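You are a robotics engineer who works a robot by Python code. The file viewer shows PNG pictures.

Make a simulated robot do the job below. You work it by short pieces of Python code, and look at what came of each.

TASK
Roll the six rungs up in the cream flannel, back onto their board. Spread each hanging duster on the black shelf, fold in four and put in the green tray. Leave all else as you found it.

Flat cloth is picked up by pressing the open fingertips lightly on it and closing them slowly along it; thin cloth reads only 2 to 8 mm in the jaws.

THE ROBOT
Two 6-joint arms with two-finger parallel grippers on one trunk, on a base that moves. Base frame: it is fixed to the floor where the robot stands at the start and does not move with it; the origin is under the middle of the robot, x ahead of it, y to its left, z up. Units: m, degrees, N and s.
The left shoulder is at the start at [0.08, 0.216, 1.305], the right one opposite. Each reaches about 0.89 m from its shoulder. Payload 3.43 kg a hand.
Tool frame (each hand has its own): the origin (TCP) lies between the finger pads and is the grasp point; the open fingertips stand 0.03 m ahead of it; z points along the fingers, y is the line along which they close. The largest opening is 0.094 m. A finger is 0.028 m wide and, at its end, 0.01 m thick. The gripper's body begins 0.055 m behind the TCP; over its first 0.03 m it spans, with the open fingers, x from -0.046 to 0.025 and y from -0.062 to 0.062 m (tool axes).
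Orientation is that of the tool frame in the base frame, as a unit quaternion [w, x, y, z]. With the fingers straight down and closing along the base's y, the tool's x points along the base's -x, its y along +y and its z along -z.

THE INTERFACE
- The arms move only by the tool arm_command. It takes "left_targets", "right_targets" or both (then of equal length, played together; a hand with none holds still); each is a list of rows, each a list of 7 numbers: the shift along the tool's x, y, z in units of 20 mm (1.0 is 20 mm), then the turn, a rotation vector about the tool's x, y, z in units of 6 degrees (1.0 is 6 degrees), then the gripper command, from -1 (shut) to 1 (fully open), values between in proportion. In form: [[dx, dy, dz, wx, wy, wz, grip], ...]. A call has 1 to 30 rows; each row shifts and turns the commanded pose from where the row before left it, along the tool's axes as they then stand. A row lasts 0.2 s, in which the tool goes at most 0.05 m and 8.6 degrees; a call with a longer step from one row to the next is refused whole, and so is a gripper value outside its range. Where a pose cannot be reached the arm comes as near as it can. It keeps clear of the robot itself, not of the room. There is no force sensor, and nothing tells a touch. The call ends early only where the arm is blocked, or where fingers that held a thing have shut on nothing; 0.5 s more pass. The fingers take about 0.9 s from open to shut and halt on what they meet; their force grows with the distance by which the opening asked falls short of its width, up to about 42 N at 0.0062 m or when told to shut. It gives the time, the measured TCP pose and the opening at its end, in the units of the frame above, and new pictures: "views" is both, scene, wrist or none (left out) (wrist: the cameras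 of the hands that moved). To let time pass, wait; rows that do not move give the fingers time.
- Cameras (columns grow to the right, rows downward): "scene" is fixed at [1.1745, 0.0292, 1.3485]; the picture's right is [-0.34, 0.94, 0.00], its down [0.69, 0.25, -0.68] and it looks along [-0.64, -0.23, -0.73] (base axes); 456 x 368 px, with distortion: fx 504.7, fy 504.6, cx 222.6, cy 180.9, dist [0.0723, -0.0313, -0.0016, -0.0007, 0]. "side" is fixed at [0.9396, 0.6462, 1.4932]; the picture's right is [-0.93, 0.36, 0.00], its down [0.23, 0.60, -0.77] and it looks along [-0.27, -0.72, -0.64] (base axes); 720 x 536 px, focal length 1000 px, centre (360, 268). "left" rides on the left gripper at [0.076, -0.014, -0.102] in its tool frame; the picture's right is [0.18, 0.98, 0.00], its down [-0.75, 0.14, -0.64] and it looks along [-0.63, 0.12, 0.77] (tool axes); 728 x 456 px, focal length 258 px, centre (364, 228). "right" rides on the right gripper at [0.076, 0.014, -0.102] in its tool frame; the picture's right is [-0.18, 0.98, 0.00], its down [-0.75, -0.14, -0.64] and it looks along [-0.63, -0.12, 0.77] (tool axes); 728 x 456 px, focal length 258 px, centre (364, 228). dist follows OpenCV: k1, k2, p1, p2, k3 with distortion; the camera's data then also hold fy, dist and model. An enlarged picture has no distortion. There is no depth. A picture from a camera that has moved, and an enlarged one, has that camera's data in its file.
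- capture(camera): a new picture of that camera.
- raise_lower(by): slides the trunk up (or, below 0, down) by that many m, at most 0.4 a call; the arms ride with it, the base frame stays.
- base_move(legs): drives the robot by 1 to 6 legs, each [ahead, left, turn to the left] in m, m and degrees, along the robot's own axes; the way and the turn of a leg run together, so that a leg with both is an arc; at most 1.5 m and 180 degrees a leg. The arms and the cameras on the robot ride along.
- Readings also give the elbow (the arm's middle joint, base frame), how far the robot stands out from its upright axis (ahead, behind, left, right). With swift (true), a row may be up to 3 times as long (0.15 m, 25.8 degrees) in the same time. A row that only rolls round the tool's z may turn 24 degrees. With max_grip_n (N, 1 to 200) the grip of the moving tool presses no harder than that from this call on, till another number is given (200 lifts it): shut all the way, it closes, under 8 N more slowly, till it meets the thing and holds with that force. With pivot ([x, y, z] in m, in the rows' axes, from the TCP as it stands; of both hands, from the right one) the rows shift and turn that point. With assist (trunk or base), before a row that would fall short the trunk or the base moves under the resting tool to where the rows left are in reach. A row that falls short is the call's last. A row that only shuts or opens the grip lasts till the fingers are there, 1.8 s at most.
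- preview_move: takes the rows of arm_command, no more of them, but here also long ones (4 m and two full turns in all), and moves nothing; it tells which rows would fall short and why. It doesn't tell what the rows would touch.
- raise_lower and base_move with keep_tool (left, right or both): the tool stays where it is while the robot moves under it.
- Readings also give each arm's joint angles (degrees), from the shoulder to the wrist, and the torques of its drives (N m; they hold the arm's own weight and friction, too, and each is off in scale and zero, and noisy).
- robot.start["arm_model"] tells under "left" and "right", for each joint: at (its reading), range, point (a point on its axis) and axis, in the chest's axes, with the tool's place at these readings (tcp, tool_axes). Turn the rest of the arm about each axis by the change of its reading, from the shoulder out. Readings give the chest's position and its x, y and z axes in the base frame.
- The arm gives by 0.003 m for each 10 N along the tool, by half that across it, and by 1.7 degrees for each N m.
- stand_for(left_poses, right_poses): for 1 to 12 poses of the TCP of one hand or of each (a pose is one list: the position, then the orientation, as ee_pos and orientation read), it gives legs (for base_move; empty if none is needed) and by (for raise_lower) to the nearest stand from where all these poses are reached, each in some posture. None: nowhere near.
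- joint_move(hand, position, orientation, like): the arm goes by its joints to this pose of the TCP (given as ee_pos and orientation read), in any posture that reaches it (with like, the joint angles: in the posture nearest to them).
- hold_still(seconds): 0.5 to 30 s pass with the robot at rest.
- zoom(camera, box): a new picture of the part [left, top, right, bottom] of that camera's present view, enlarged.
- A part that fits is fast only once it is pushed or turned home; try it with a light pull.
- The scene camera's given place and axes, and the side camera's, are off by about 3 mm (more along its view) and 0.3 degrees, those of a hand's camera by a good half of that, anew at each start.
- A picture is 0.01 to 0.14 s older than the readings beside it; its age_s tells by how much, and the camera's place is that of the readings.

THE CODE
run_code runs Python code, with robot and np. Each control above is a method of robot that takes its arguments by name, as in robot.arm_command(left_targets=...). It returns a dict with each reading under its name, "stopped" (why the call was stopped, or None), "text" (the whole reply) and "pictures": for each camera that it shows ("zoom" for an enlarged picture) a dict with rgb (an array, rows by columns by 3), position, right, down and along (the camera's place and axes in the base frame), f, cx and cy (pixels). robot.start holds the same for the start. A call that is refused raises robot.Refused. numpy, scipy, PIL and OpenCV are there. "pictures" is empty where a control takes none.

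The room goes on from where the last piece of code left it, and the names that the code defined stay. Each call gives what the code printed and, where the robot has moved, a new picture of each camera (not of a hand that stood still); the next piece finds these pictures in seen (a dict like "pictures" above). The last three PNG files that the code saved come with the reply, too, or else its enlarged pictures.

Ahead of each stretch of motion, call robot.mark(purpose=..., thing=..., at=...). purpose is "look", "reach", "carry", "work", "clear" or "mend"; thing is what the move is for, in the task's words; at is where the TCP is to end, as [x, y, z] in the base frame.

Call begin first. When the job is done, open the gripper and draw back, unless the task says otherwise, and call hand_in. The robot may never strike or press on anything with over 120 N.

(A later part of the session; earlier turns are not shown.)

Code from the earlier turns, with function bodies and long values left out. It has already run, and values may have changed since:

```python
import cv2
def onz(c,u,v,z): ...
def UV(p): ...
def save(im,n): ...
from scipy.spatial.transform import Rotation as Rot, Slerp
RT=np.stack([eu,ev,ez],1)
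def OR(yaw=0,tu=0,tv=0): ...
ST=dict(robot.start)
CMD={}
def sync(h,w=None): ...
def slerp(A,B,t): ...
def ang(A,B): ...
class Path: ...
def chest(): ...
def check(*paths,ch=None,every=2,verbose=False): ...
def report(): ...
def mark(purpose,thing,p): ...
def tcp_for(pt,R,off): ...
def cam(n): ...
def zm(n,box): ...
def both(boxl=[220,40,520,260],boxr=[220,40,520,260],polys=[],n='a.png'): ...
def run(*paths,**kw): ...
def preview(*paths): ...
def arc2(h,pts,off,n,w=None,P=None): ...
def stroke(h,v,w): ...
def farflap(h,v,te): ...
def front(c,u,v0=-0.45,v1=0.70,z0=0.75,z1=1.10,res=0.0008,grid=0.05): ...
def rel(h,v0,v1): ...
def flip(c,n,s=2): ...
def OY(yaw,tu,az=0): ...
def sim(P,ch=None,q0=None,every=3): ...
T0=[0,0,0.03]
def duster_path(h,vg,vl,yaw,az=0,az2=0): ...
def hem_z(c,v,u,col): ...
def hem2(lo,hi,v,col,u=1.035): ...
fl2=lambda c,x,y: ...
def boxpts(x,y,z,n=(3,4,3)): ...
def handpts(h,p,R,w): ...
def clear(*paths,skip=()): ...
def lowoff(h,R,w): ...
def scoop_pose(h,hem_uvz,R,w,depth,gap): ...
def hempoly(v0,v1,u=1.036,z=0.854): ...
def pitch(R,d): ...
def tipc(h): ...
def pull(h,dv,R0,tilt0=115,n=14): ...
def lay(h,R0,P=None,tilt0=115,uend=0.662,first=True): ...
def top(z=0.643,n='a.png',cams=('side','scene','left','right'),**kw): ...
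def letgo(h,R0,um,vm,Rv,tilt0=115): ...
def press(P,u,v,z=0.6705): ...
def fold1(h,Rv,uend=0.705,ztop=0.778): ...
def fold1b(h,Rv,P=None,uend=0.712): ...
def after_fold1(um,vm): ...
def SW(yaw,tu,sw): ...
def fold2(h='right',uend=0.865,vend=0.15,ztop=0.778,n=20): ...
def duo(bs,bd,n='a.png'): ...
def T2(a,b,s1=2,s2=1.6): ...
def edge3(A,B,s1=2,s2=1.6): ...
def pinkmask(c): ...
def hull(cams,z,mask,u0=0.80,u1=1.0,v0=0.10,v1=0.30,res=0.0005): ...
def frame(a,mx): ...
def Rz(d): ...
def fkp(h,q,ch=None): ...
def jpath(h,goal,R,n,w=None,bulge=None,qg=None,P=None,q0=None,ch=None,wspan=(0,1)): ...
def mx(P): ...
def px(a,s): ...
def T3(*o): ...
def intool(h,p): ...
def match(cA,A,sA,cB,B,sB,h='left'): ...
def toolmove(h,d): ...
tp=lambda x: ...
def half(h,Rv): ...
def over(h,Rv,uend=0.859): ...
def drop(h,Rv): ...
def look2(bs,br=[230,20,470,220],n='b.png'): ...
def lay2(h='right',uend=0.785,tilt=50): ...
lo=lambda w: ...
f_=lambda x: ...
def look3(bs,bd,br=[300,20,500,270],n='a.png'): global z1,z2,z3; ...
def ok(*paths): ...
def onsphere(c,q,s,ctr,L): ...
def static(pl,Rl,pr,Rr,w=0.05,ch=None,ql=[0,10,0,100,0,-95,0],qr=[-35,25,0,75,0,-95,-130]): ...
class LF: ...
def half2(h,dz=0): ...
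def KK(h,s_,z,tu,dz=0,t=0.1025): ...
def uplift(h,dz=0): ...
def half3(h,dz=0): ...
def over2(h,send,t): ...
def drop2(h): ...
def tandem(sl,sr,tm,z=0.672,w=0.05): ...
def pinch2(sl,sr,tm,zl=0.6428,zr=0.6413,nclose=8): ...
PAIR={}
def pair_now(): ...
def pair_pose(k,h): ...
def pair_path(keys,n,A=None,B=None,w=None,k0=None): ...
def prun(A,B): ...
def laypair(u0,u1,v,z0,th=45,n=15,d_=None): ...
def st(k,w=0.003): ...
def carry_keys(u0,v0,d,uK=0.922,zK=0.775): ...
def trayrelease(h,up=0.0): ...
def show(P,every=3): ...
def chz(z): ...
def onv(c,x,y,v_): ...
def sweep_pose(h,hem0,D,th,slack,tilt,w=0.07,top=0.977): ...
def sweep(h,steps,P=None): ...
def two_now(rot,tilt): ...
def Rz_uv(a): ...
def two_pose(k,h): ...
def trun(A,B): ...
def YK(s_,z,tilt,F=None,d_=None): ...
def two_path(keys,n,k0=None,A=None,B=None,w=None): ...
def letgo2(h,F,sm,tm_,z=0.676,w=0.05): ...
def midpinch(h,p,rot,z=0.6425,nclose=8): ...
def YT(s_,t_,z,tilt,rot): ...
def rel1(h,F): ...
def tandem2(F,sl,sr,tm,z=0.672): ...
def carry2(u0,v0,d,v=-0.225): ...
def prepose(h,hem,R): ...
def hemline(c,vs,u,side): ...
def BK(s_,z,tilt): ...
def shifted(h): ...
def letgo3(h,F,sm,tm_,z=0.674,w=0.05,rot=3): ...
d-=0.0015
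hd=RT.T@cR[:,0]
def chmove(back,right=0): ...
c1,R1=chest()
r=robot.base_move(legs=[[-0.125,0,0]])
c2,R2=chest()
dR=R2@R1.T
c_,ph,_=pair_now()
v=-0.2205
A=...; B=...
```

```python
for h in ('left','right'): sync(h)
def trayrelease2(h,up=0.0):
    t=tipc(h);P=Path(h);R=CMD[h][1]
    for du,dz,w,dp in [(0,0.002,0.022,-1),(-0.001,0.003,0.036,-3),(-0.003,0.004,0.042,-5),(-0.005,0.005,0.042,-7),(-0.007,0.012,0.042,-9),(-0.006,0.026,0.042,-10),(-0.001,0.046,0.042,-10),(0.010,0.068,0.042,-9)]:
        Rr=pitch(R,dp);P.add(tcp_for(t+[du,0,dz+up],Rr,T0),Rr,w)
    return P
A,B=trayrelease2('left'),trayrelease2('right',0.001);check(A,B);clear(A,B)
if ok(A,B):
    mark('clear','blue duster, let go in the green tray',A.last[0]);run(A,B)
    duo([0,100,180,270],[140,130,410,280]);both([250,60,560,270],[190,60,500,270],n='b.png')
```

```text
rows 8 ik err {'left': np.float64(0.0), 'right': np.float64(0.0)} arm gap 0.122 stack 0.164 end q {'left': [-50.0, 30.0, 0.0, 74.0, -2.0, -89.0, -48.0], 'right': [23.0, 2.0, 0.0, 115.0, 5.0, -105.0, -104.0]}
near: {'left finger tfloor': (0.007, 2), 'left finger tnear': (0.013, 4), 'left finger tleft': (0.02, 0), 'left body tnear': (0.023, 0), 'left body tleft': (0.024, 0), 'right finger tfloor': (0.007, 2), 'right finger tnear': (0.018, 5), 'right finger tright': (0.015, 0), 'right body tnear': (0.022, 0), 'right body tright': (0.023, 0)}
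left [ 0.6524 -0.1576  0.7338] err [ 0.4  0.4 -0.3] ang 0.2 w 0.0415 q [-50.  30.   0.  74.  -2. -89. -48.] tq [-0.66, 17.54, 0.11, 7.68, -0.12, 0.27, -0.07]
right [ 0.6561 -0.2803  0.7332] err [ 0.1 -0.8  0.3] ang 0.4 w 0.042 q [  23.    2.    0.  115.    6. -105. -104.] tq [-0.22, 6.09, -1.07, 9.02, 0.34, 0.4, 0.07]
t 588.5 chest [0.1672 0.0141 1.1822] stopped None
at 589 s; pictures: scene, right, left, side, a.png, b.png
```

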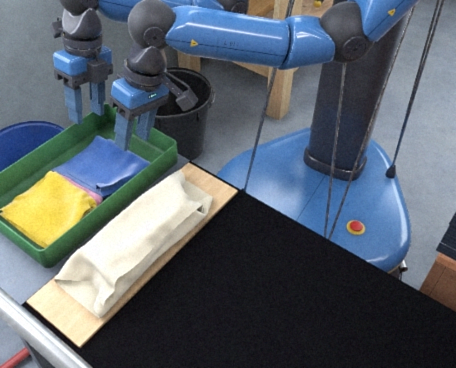

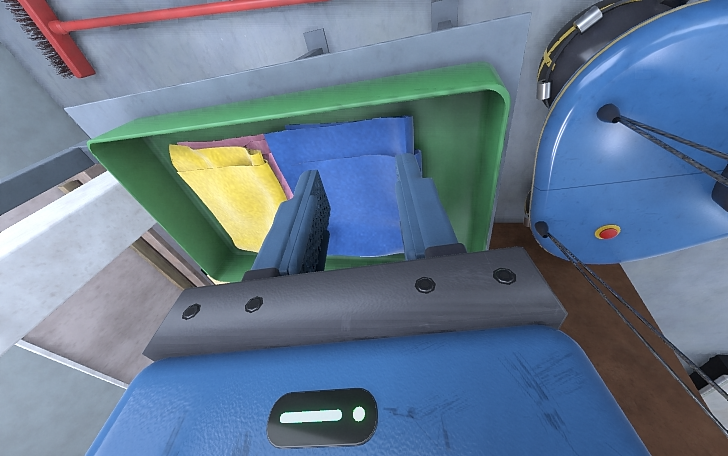

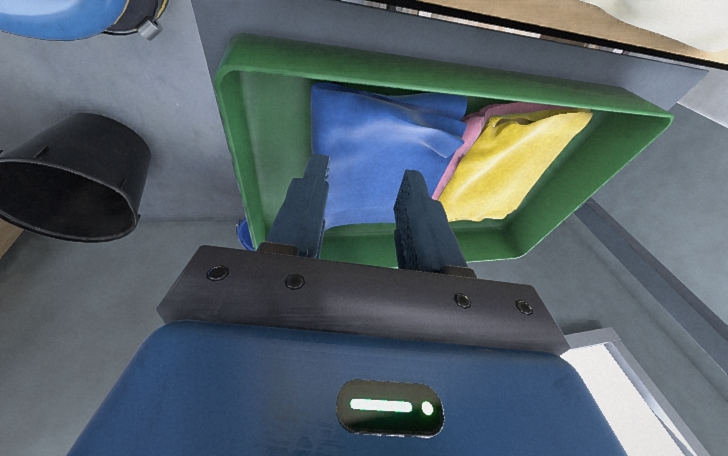

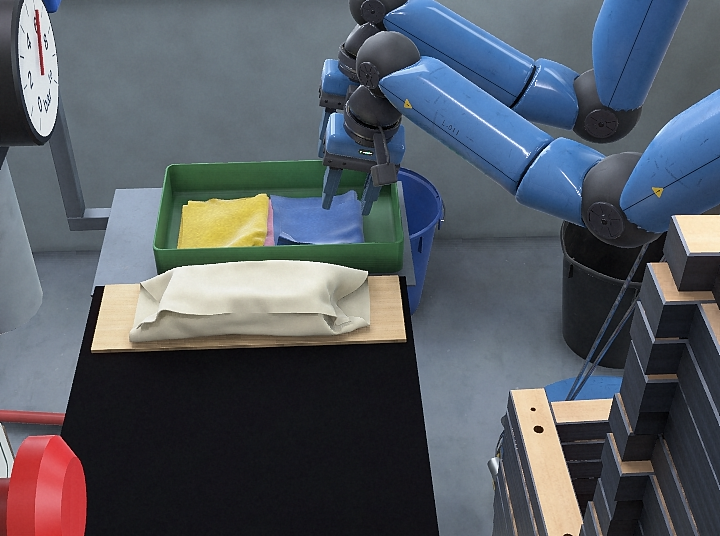

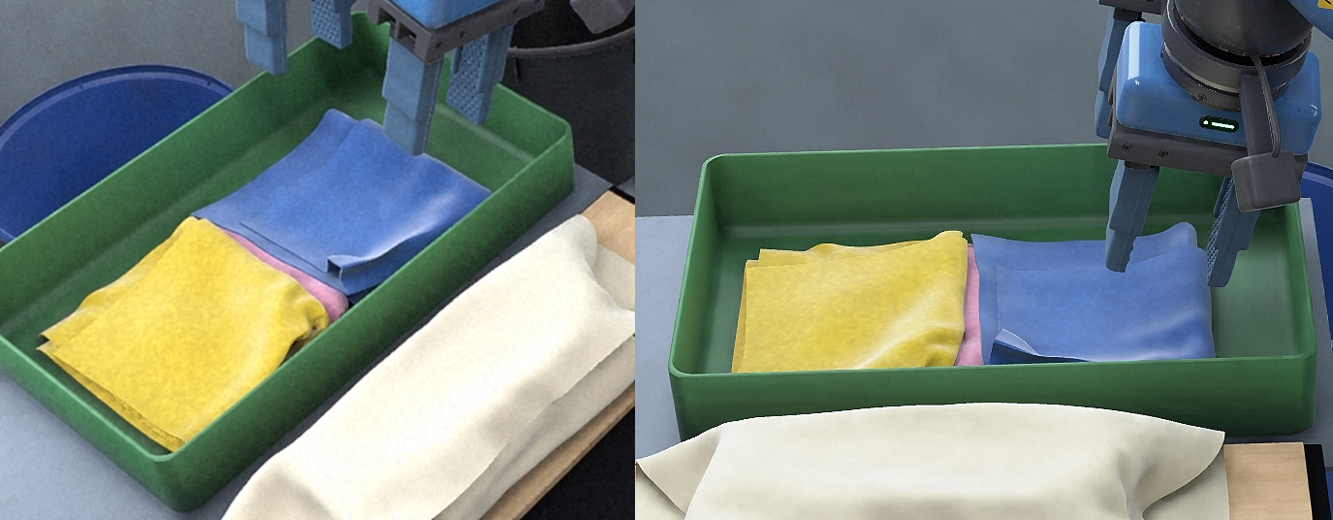

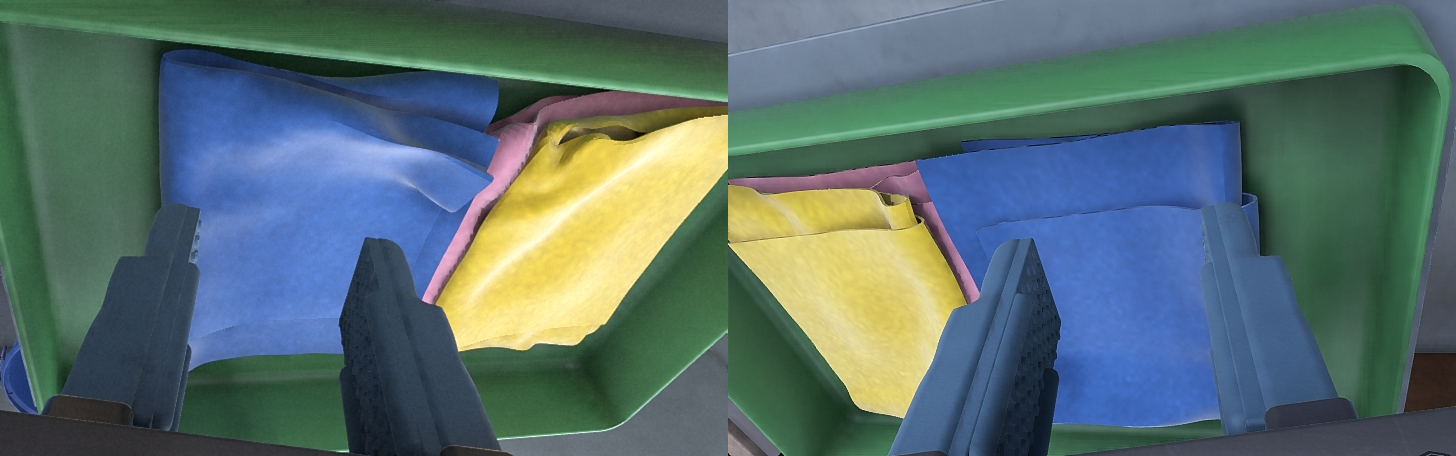

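```python
z1=zm('scene',[60,130,160,215]);z2=zm('side',[255,180,375,260]);z3=zm('left',[400,80,490,175]);z4=zm('right',[250,105,350,200])
save(np.hstack([f_(z1),f_(z2)]),'a.png');save(np.hstack([f_(z3),f_(z4)]),'b.png')
```

```text
at 589 s; pictures: a.png, b.png
```

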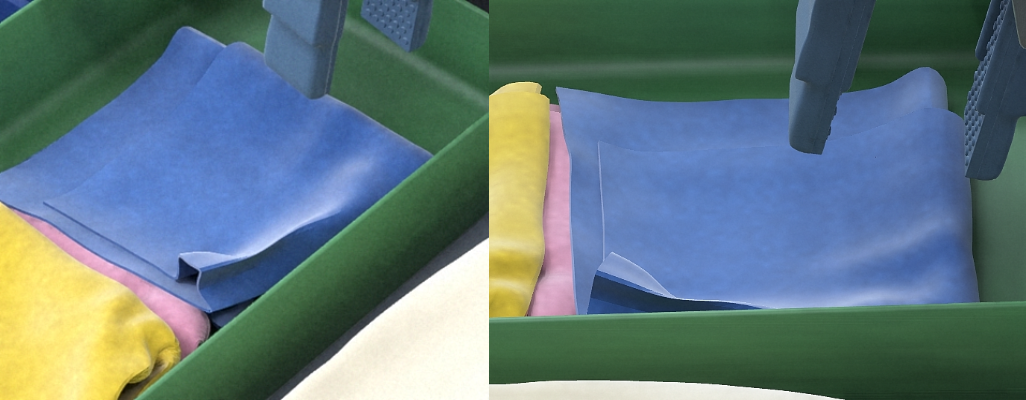

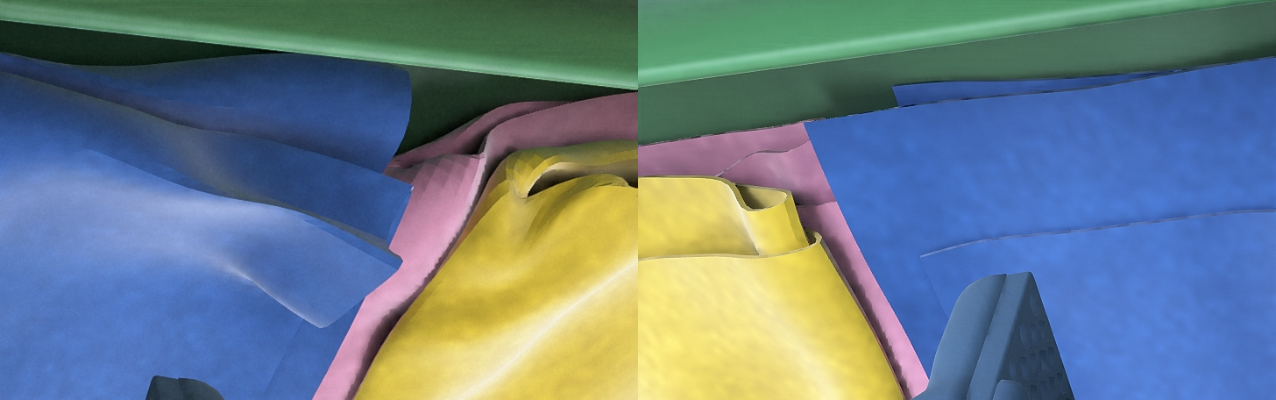

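```python
s1,s2,s3=400/373,400/536,400/456
print('lip top a',T3((z1,(179,256),s1),(z2,(611-489,252),s2),(z3,(320,327),s3)))
print('lip top b',T3((z1,(200,268),s1),(z2,(596-489,270),s2),(z3,(402,262),s3)))
print('lip low',T3((z1,(211,313),s1),(z3,(412,186),s3)))
print('C',T3((z2,(556-489,87),s2),(z4,(804-638,122),s3)))
print('D',T3((z1,(43,203),s1),(z2,(598-489,141),s2),(z4,(920-638,256),s3)))
print('B',UV(onz(z4,*px((893-638,86),s3),0.625)))
```

```text
lip top a (array([ 0.7453, -0.1792,  0.6497]), [0.0007, 0.0015, 0.0009])
lip top b (array([ 0.7493, -0.1594,  0.6587]), [0.0004, 0.0012, 0.0014])
lip low (array([ 0.7545, -0.1516,  0.6428]), [0.0002, 0.0002])
C (array([ 0.7665, -0.2879,  0.6358]), [0.0002, 0.0002])
D (array([ 0.7524, -0.2562,  0.6363]), [0.0005, 0.0004, 0.0005])
B [ 0.7505 -0.2893  0.625 ]
at 589 s; pictures: none, as the robot has not moved
```

```python
R=OR(-90,3,-4)
A=arc2('left',[(0.715,-0.175,0.695,slerp(CMD['left'][1],R,0.7)),(0.740,-0.178,0.666,R),(0.741,-0.166,0.647,R),(0.741,-0.157,0.636,R)],T0,13,w=0.0)
for i,w_ in zip(range(1,4),[0.03,0.018,0.008]): A.P[i]=(A.P[i][0],A.P[i][1],w_)
Rr=OR(90,28,-3)
B=arc2('right',[(0.66,-0.30,0.76,slerp(CMD['right'][1],Rr,0.6)),(0.64,-0.33,0.81,Rr)],T0,13,w=0.08)
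check(A,B);clear(A,B);print(RT.T@R[:,2],RT.T@CMD['left'][1][:,2])
```

```text
8 left [ 0.732 -0.178  0.708] [-46.  61.   0.  13.   1. -67. -52.] 6.7
10 left [ 0.74  -0.171  0.687] [-45.  59.   0.  13.   1. -64. -53.] 17.2
12 left [ 0.739 -0.159  0.671] [-44.  58.   0.  13.   2. -63. -53.] 17.3
13 left [ 0.739 -0.155  0.666] [-44.  57.   0.  13.   2. -62. -54.] 17.3
rows 13 ik err {'left': np.float64(17.3), 'right': np.float64(0.0)} arm gap 0.122 stack 0.164 end q {'left': [-44.0, 57.0, 0.0, 13.0, 2.0, -62.0, -54.0], 'right': [34.0, -0.0, 0.0, 135.0, 10.0, -108.0, -112.0]}
near: {'left finger tfloor': (0.013, 13), 'left finger tleft': (0.018, 13), 'left finger pinkpack': (0.0, 9), 'right finger tright': (0.025, 1)}
[ 0.0523 -0.0697 -0.9962] [ 0.2139 -0.1571 -0.9641]
at 589 s; pictures: none, as the robot has not moved
```

```python
R=OR(-90,17,-6)
A=arc2('left',[(0.715,-0.175,0.695,slerp(CMD['left'][1],R,0.7)),(0.741,-0.178,0.667,R),(0.742,-0.166,0.648,R),(0.742,-0.157,0.637,R)],T0,13,w=0.0)
for i,w_ in zip(range(1,4),[0.03,0.018,0.008]): A.P[i]=(A.P[i][0],A.P[i][1],w_)
check(A,B);clear(A,B)
if ok(A,B):
    mark('work','blue duster, pat its fold flat',A.last[0])
    if run(A,B):
        duo([60,130,160,235],[235,170,375,270])
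```

```text
rows 13 ik err {'left': np.float64(0.0), 'right': np.float64(0.0)} arm gap 0.122 stack 0.164 end q {'left': [-46.0, 44.0, 0.0, 37.0, -7.0, -64.0, -48.0], 'right': [34.0, -0.0, 0.0, 135.0, 10.0, -108.0, -112.0]}
near: {'left finger tfloor': (0.011, 13), 'left finger tleft': (0.017, 13), 'left finger pinkpack': (0.0, 10), 'left body tleft': (0.023, 13), 'left cam roll': (0.029, 13), 'right finger tright': (0.025, 1)}
left [ 0.7337 -0.1533  0.665 ] err [ 0.5  0.7 -0.5] ang 0.4 w 0.0 q [-46.  44.   0.  37.  -7. -64. -48.] tq [0.22, 21.22, 0.07, 7.16, -0.18, 0.27, -0.13]
right [ 0.6263 -0.33    0.8363] err [ 0.4 -1.4 -0.2] ang 0.5 w 0.0801 q [  34.    0.    0.  135.   10. -108. -112.] tq [-1.61, 5.05, -1.17, 8.08, 0.25, 0.73, 0.16]
t 591.7 chest [0.1674 0.0141 1.1822] stopped None
at 592 s; pictures: scene, right, left, side, a.png
```

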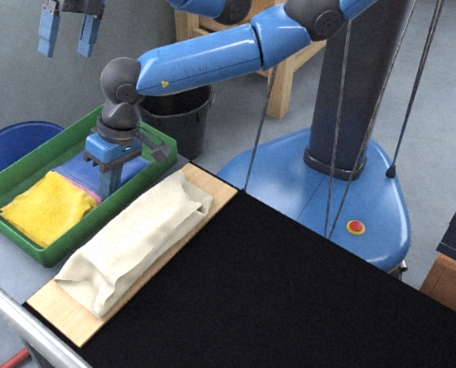

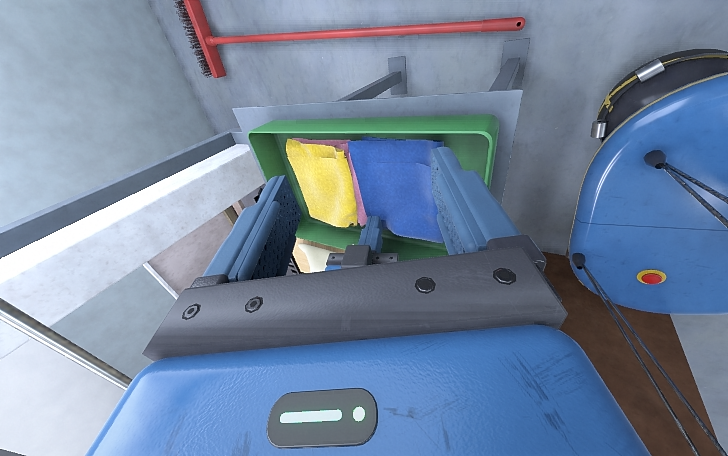

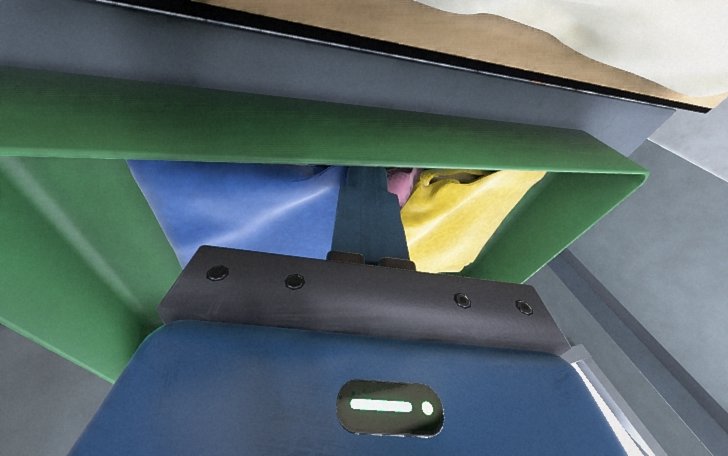

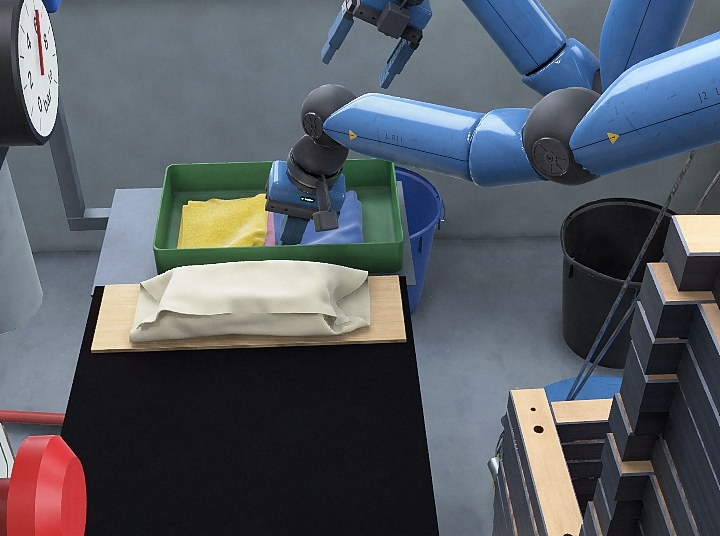

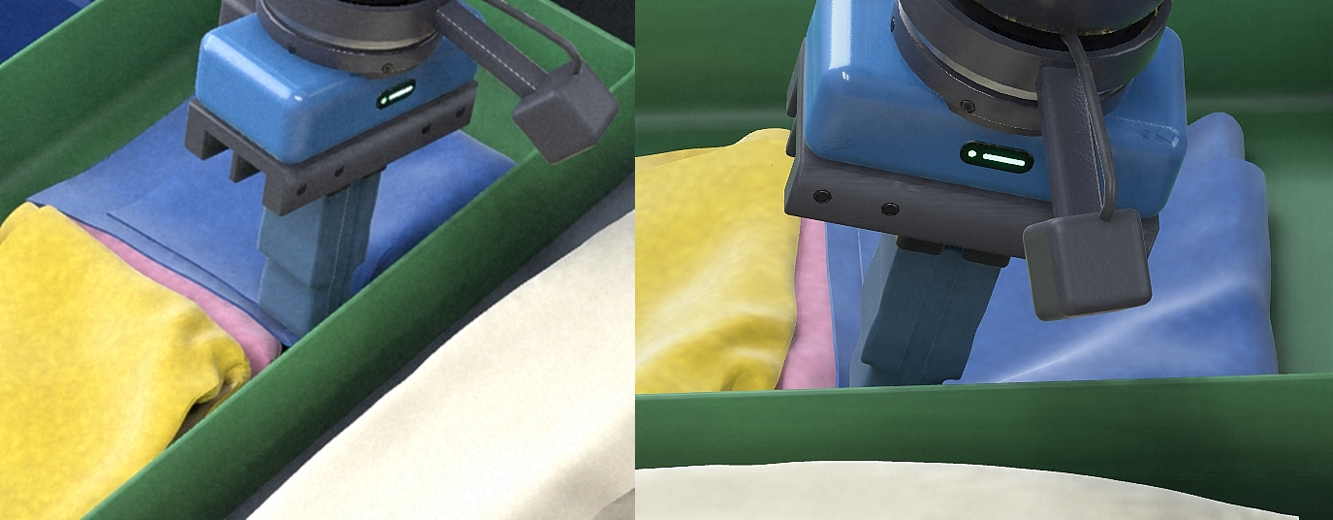

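```python
A=Path('left').to(CMD['left'][0]+[0,0,-0.0035],n=2);mark('work','blue duster, pat its fold flat',A.last[0]);run(A);ST.update(robot.hold_still(seconds=3))
Rl=OR(-90,25,-6)
A=arc2('left',[(0.738,-0.156,0.67,R),(0.71,-0.135,0.75,slerp(R,Rl,0.5)),(0.645,-0.07,0.82,Rl)],T0,14,w=0.08)
for i,w_ in zip(range(1,8),[0,0,0,0,0.02,0.04,0.06]): A.P[i]=(A.P[i][0],A.P[i][1],w_)
check(A);clear(A)
if ok(A):
    mark('clear','hands away from the tray',A.last[0]);run(A);ST.update(robot.hold_still(seconds=2))
    duo([0,100,180,270],[140,130,410,280]);both([300,60,560,260],[250,90,480,260],n='b.png')
```

```text
left [ 0.7333 -0.154   0.662 ] err [ 0.  0. -0.] ang 0.4 w 0.0 q [-46.  44.   0.  35.  -7. -63. -48.] tq [-0.21, 20.12, 0.06, 7.05, -0.2, 0.08, -0.06]
right [ 0.6262 -0.3297  0.8362] err [ 0.3 -1.1 -0.3] ang 0.5 w 0.0801 q [  34.    0.    0.  135.   10. -108. -112.] tq [-0.74, 5.35, -1.3, 8.24, 0.35, 0.69, 0.09]
t 592.4 chest [0.1673 0.0143 1.1822] stopped None
rows 14 ik err {'left': np.float64(0.0), 'right': np.float64(0.0)} arm gap 0.2 stack 0.162 end q {'left': [-48.0, 21.0, 0.0, 108.0, -12.0, -106.0, -53.0]}
near: {'left finger tfloor': (0.007, 0), 'left finger tleft': (0.017, 0), 'left finger pinkpack': (0.0, 0), 'left body tleft': (0.019, 0), 'left cam roll': (0.026, 0)}
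left [ 0.6332 -0.0672  0.8471] err [ 0.8 -0.   0.1] ang 0.3 w 0.0799 q [ -48.   21.    0.  108.  -12. -106.  -53.] tq [-0.37, 14.69, -0.28, 6.66, -0.23, 0.29, -0.13]
right [ 0.6262 -0.3297  0.8362] err [ 0.3 -1.1 -0.3] ang 0.5 w 0.0801 q [  34.    0.    0.  135.   10. -108. -112.] tq [-0.9, 5.28, -1.2, 8.21, 0.33, 0.66, 0.08]
t 599.2 chest [0.1673 0.0143 1.1822] stopped None
at 601 s; pictures: scene, left, side, a.png, b.png
```

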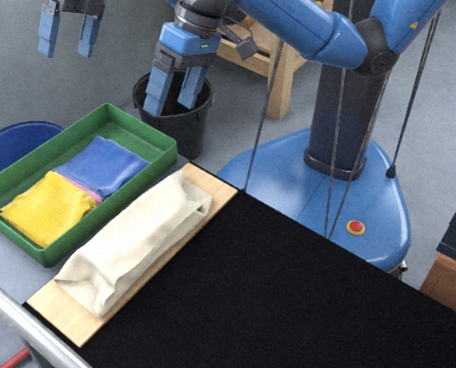

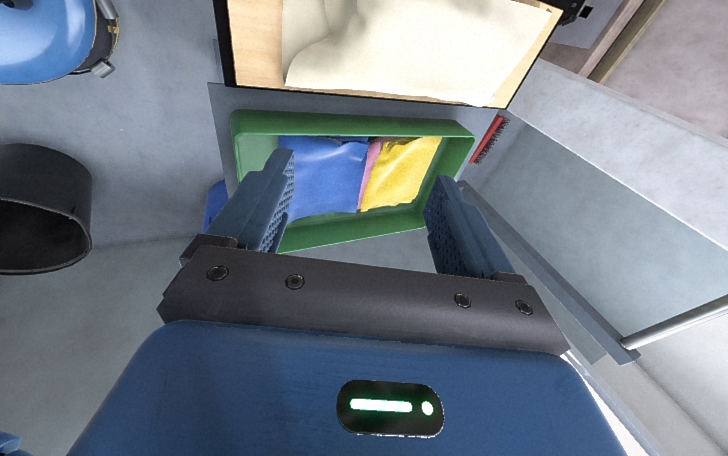

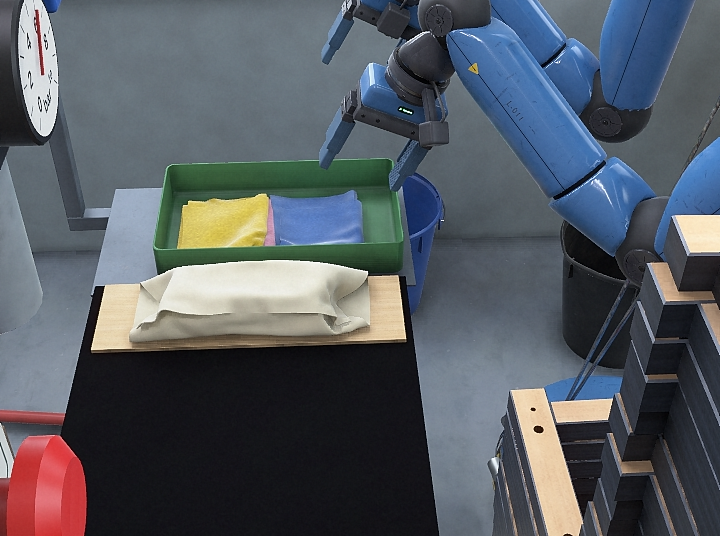

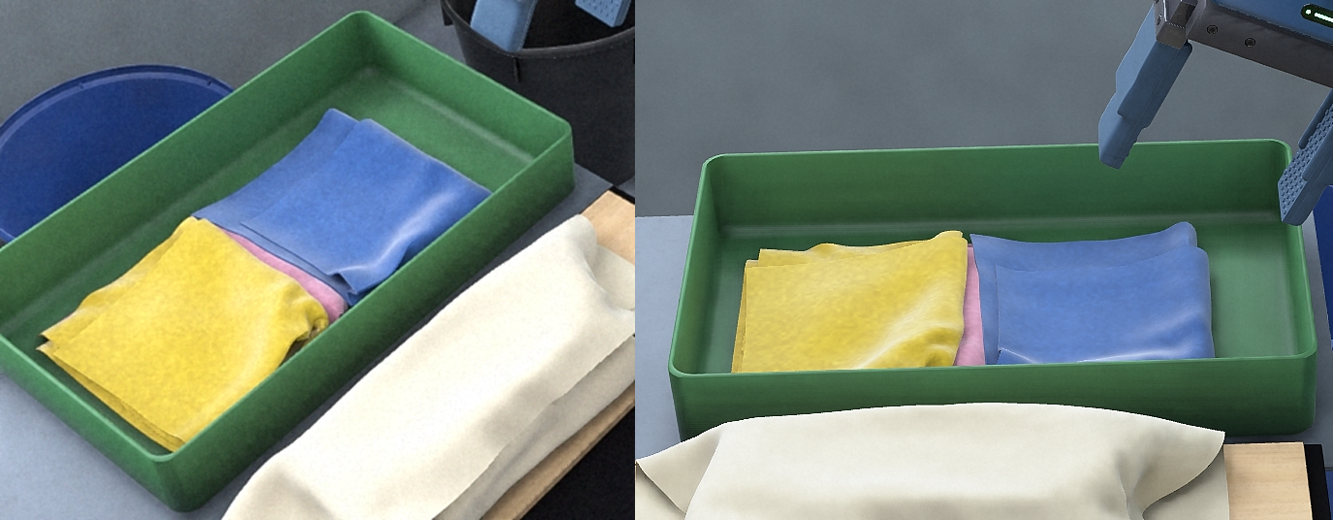

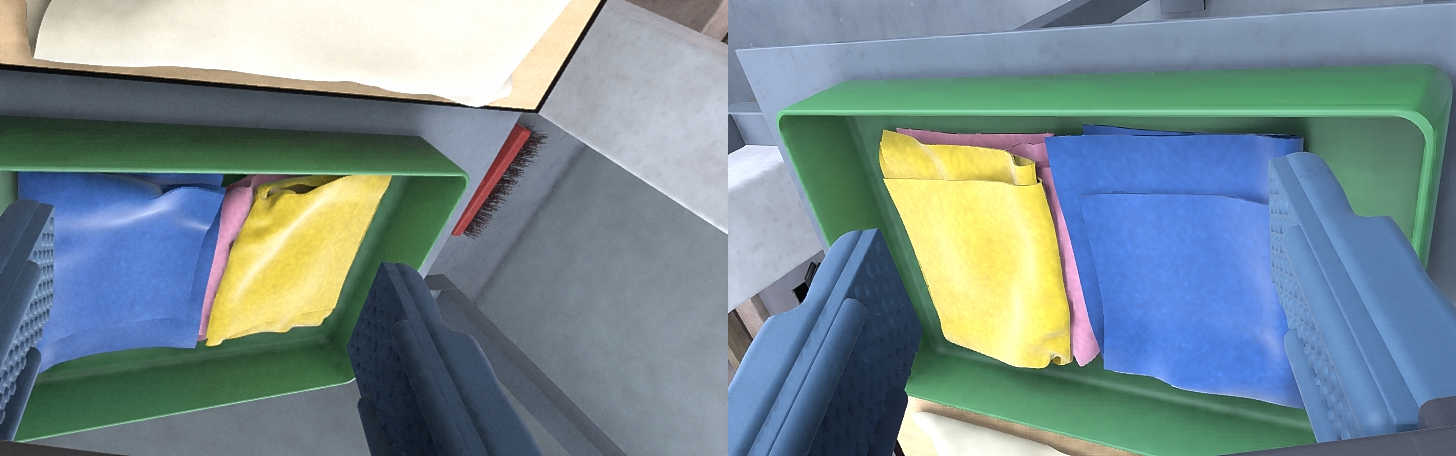

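```python
P0=robot.start['pictures'];up=lambda x:cv2.resize(x,None,fx=536/x.shape[0],fy=536/x.shape[0],interpolation=cv2.INTER_CUBIC)
save(np.vstack([np.hstack([up(P0['scene']['rgb']),P0['side']['rgb']]),np.hstack([up(cam('scene')['rgb']),cam('side')['rgb']])]),'a.png')
duo([20,150,245,350],[85,245,415,360],n='b.png')
```

```text
at 601 s; pictures: a.png, b.png
```

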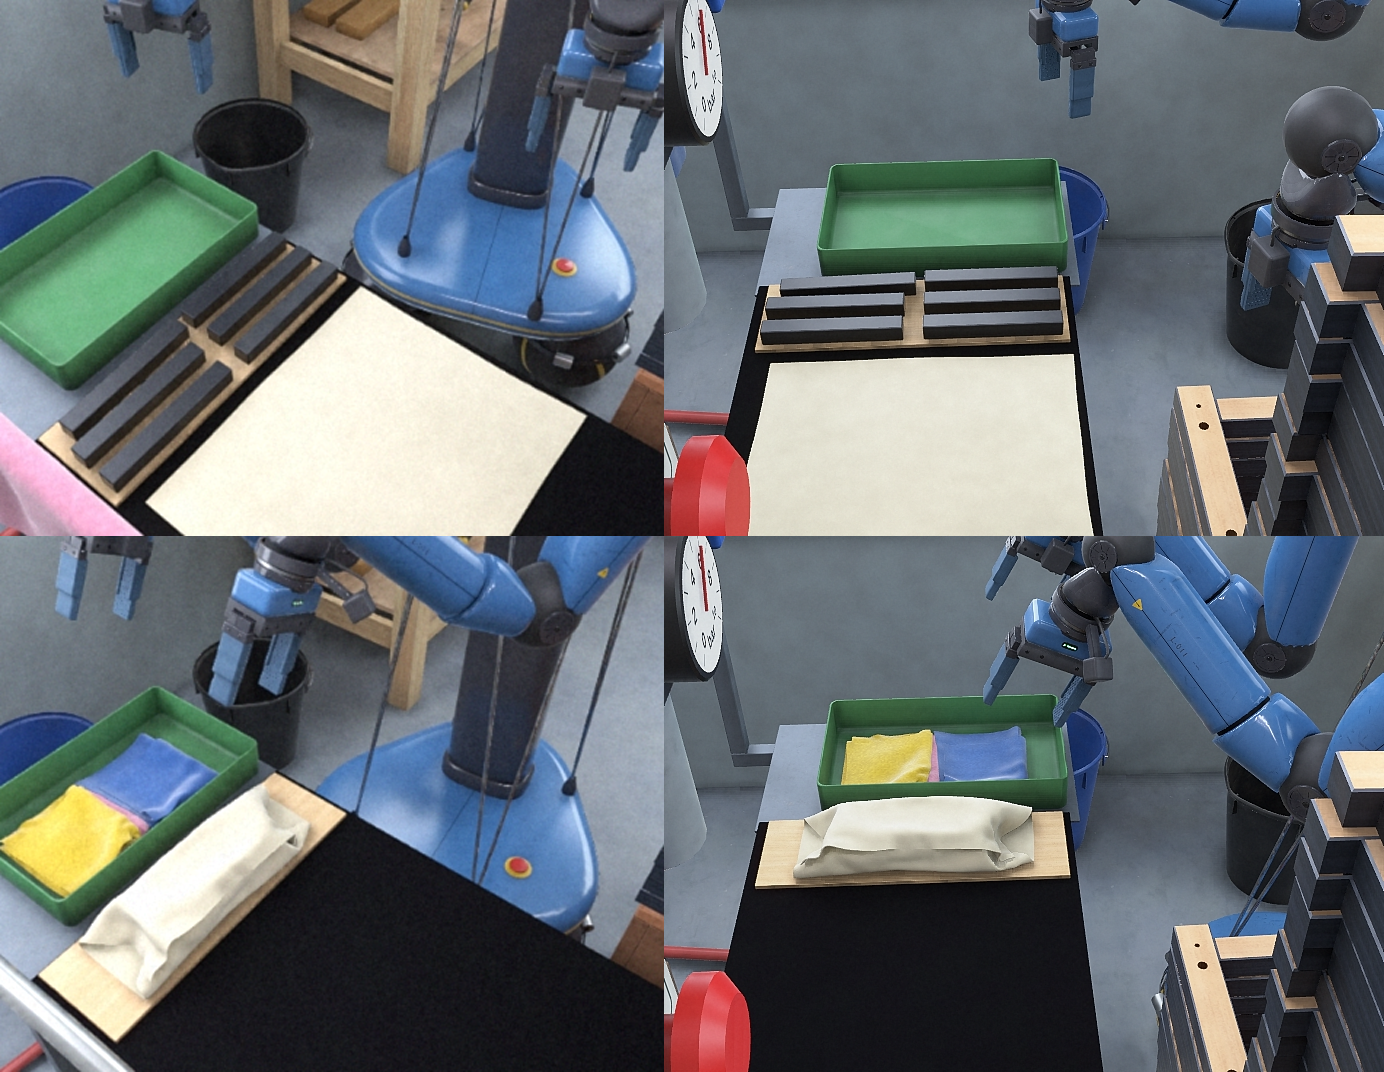

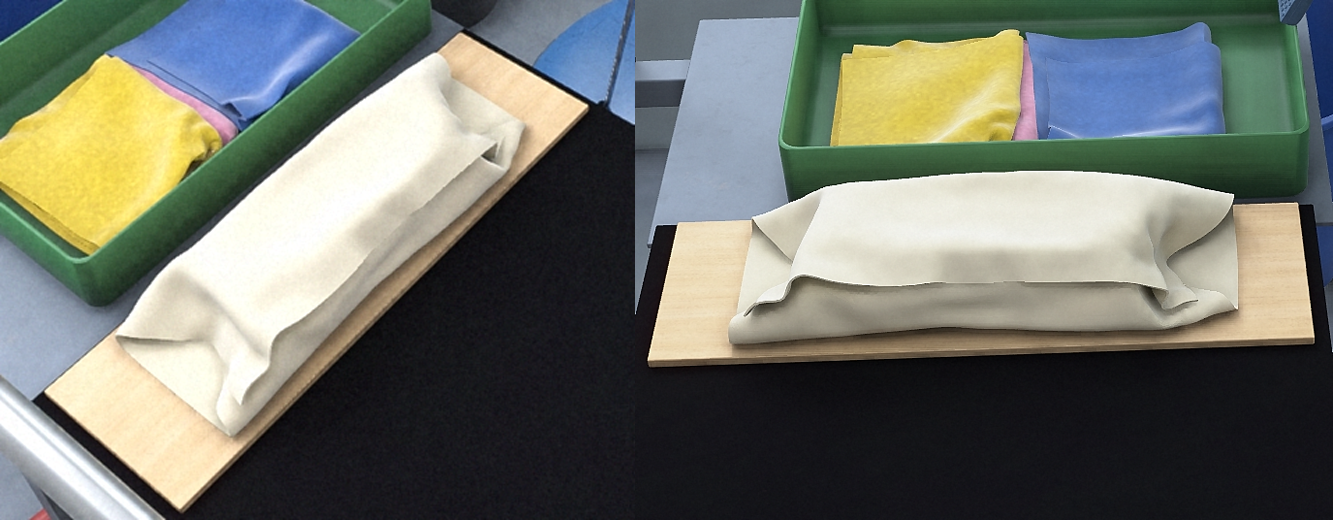

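Request:
hand_in()

```text
Handed in.
```

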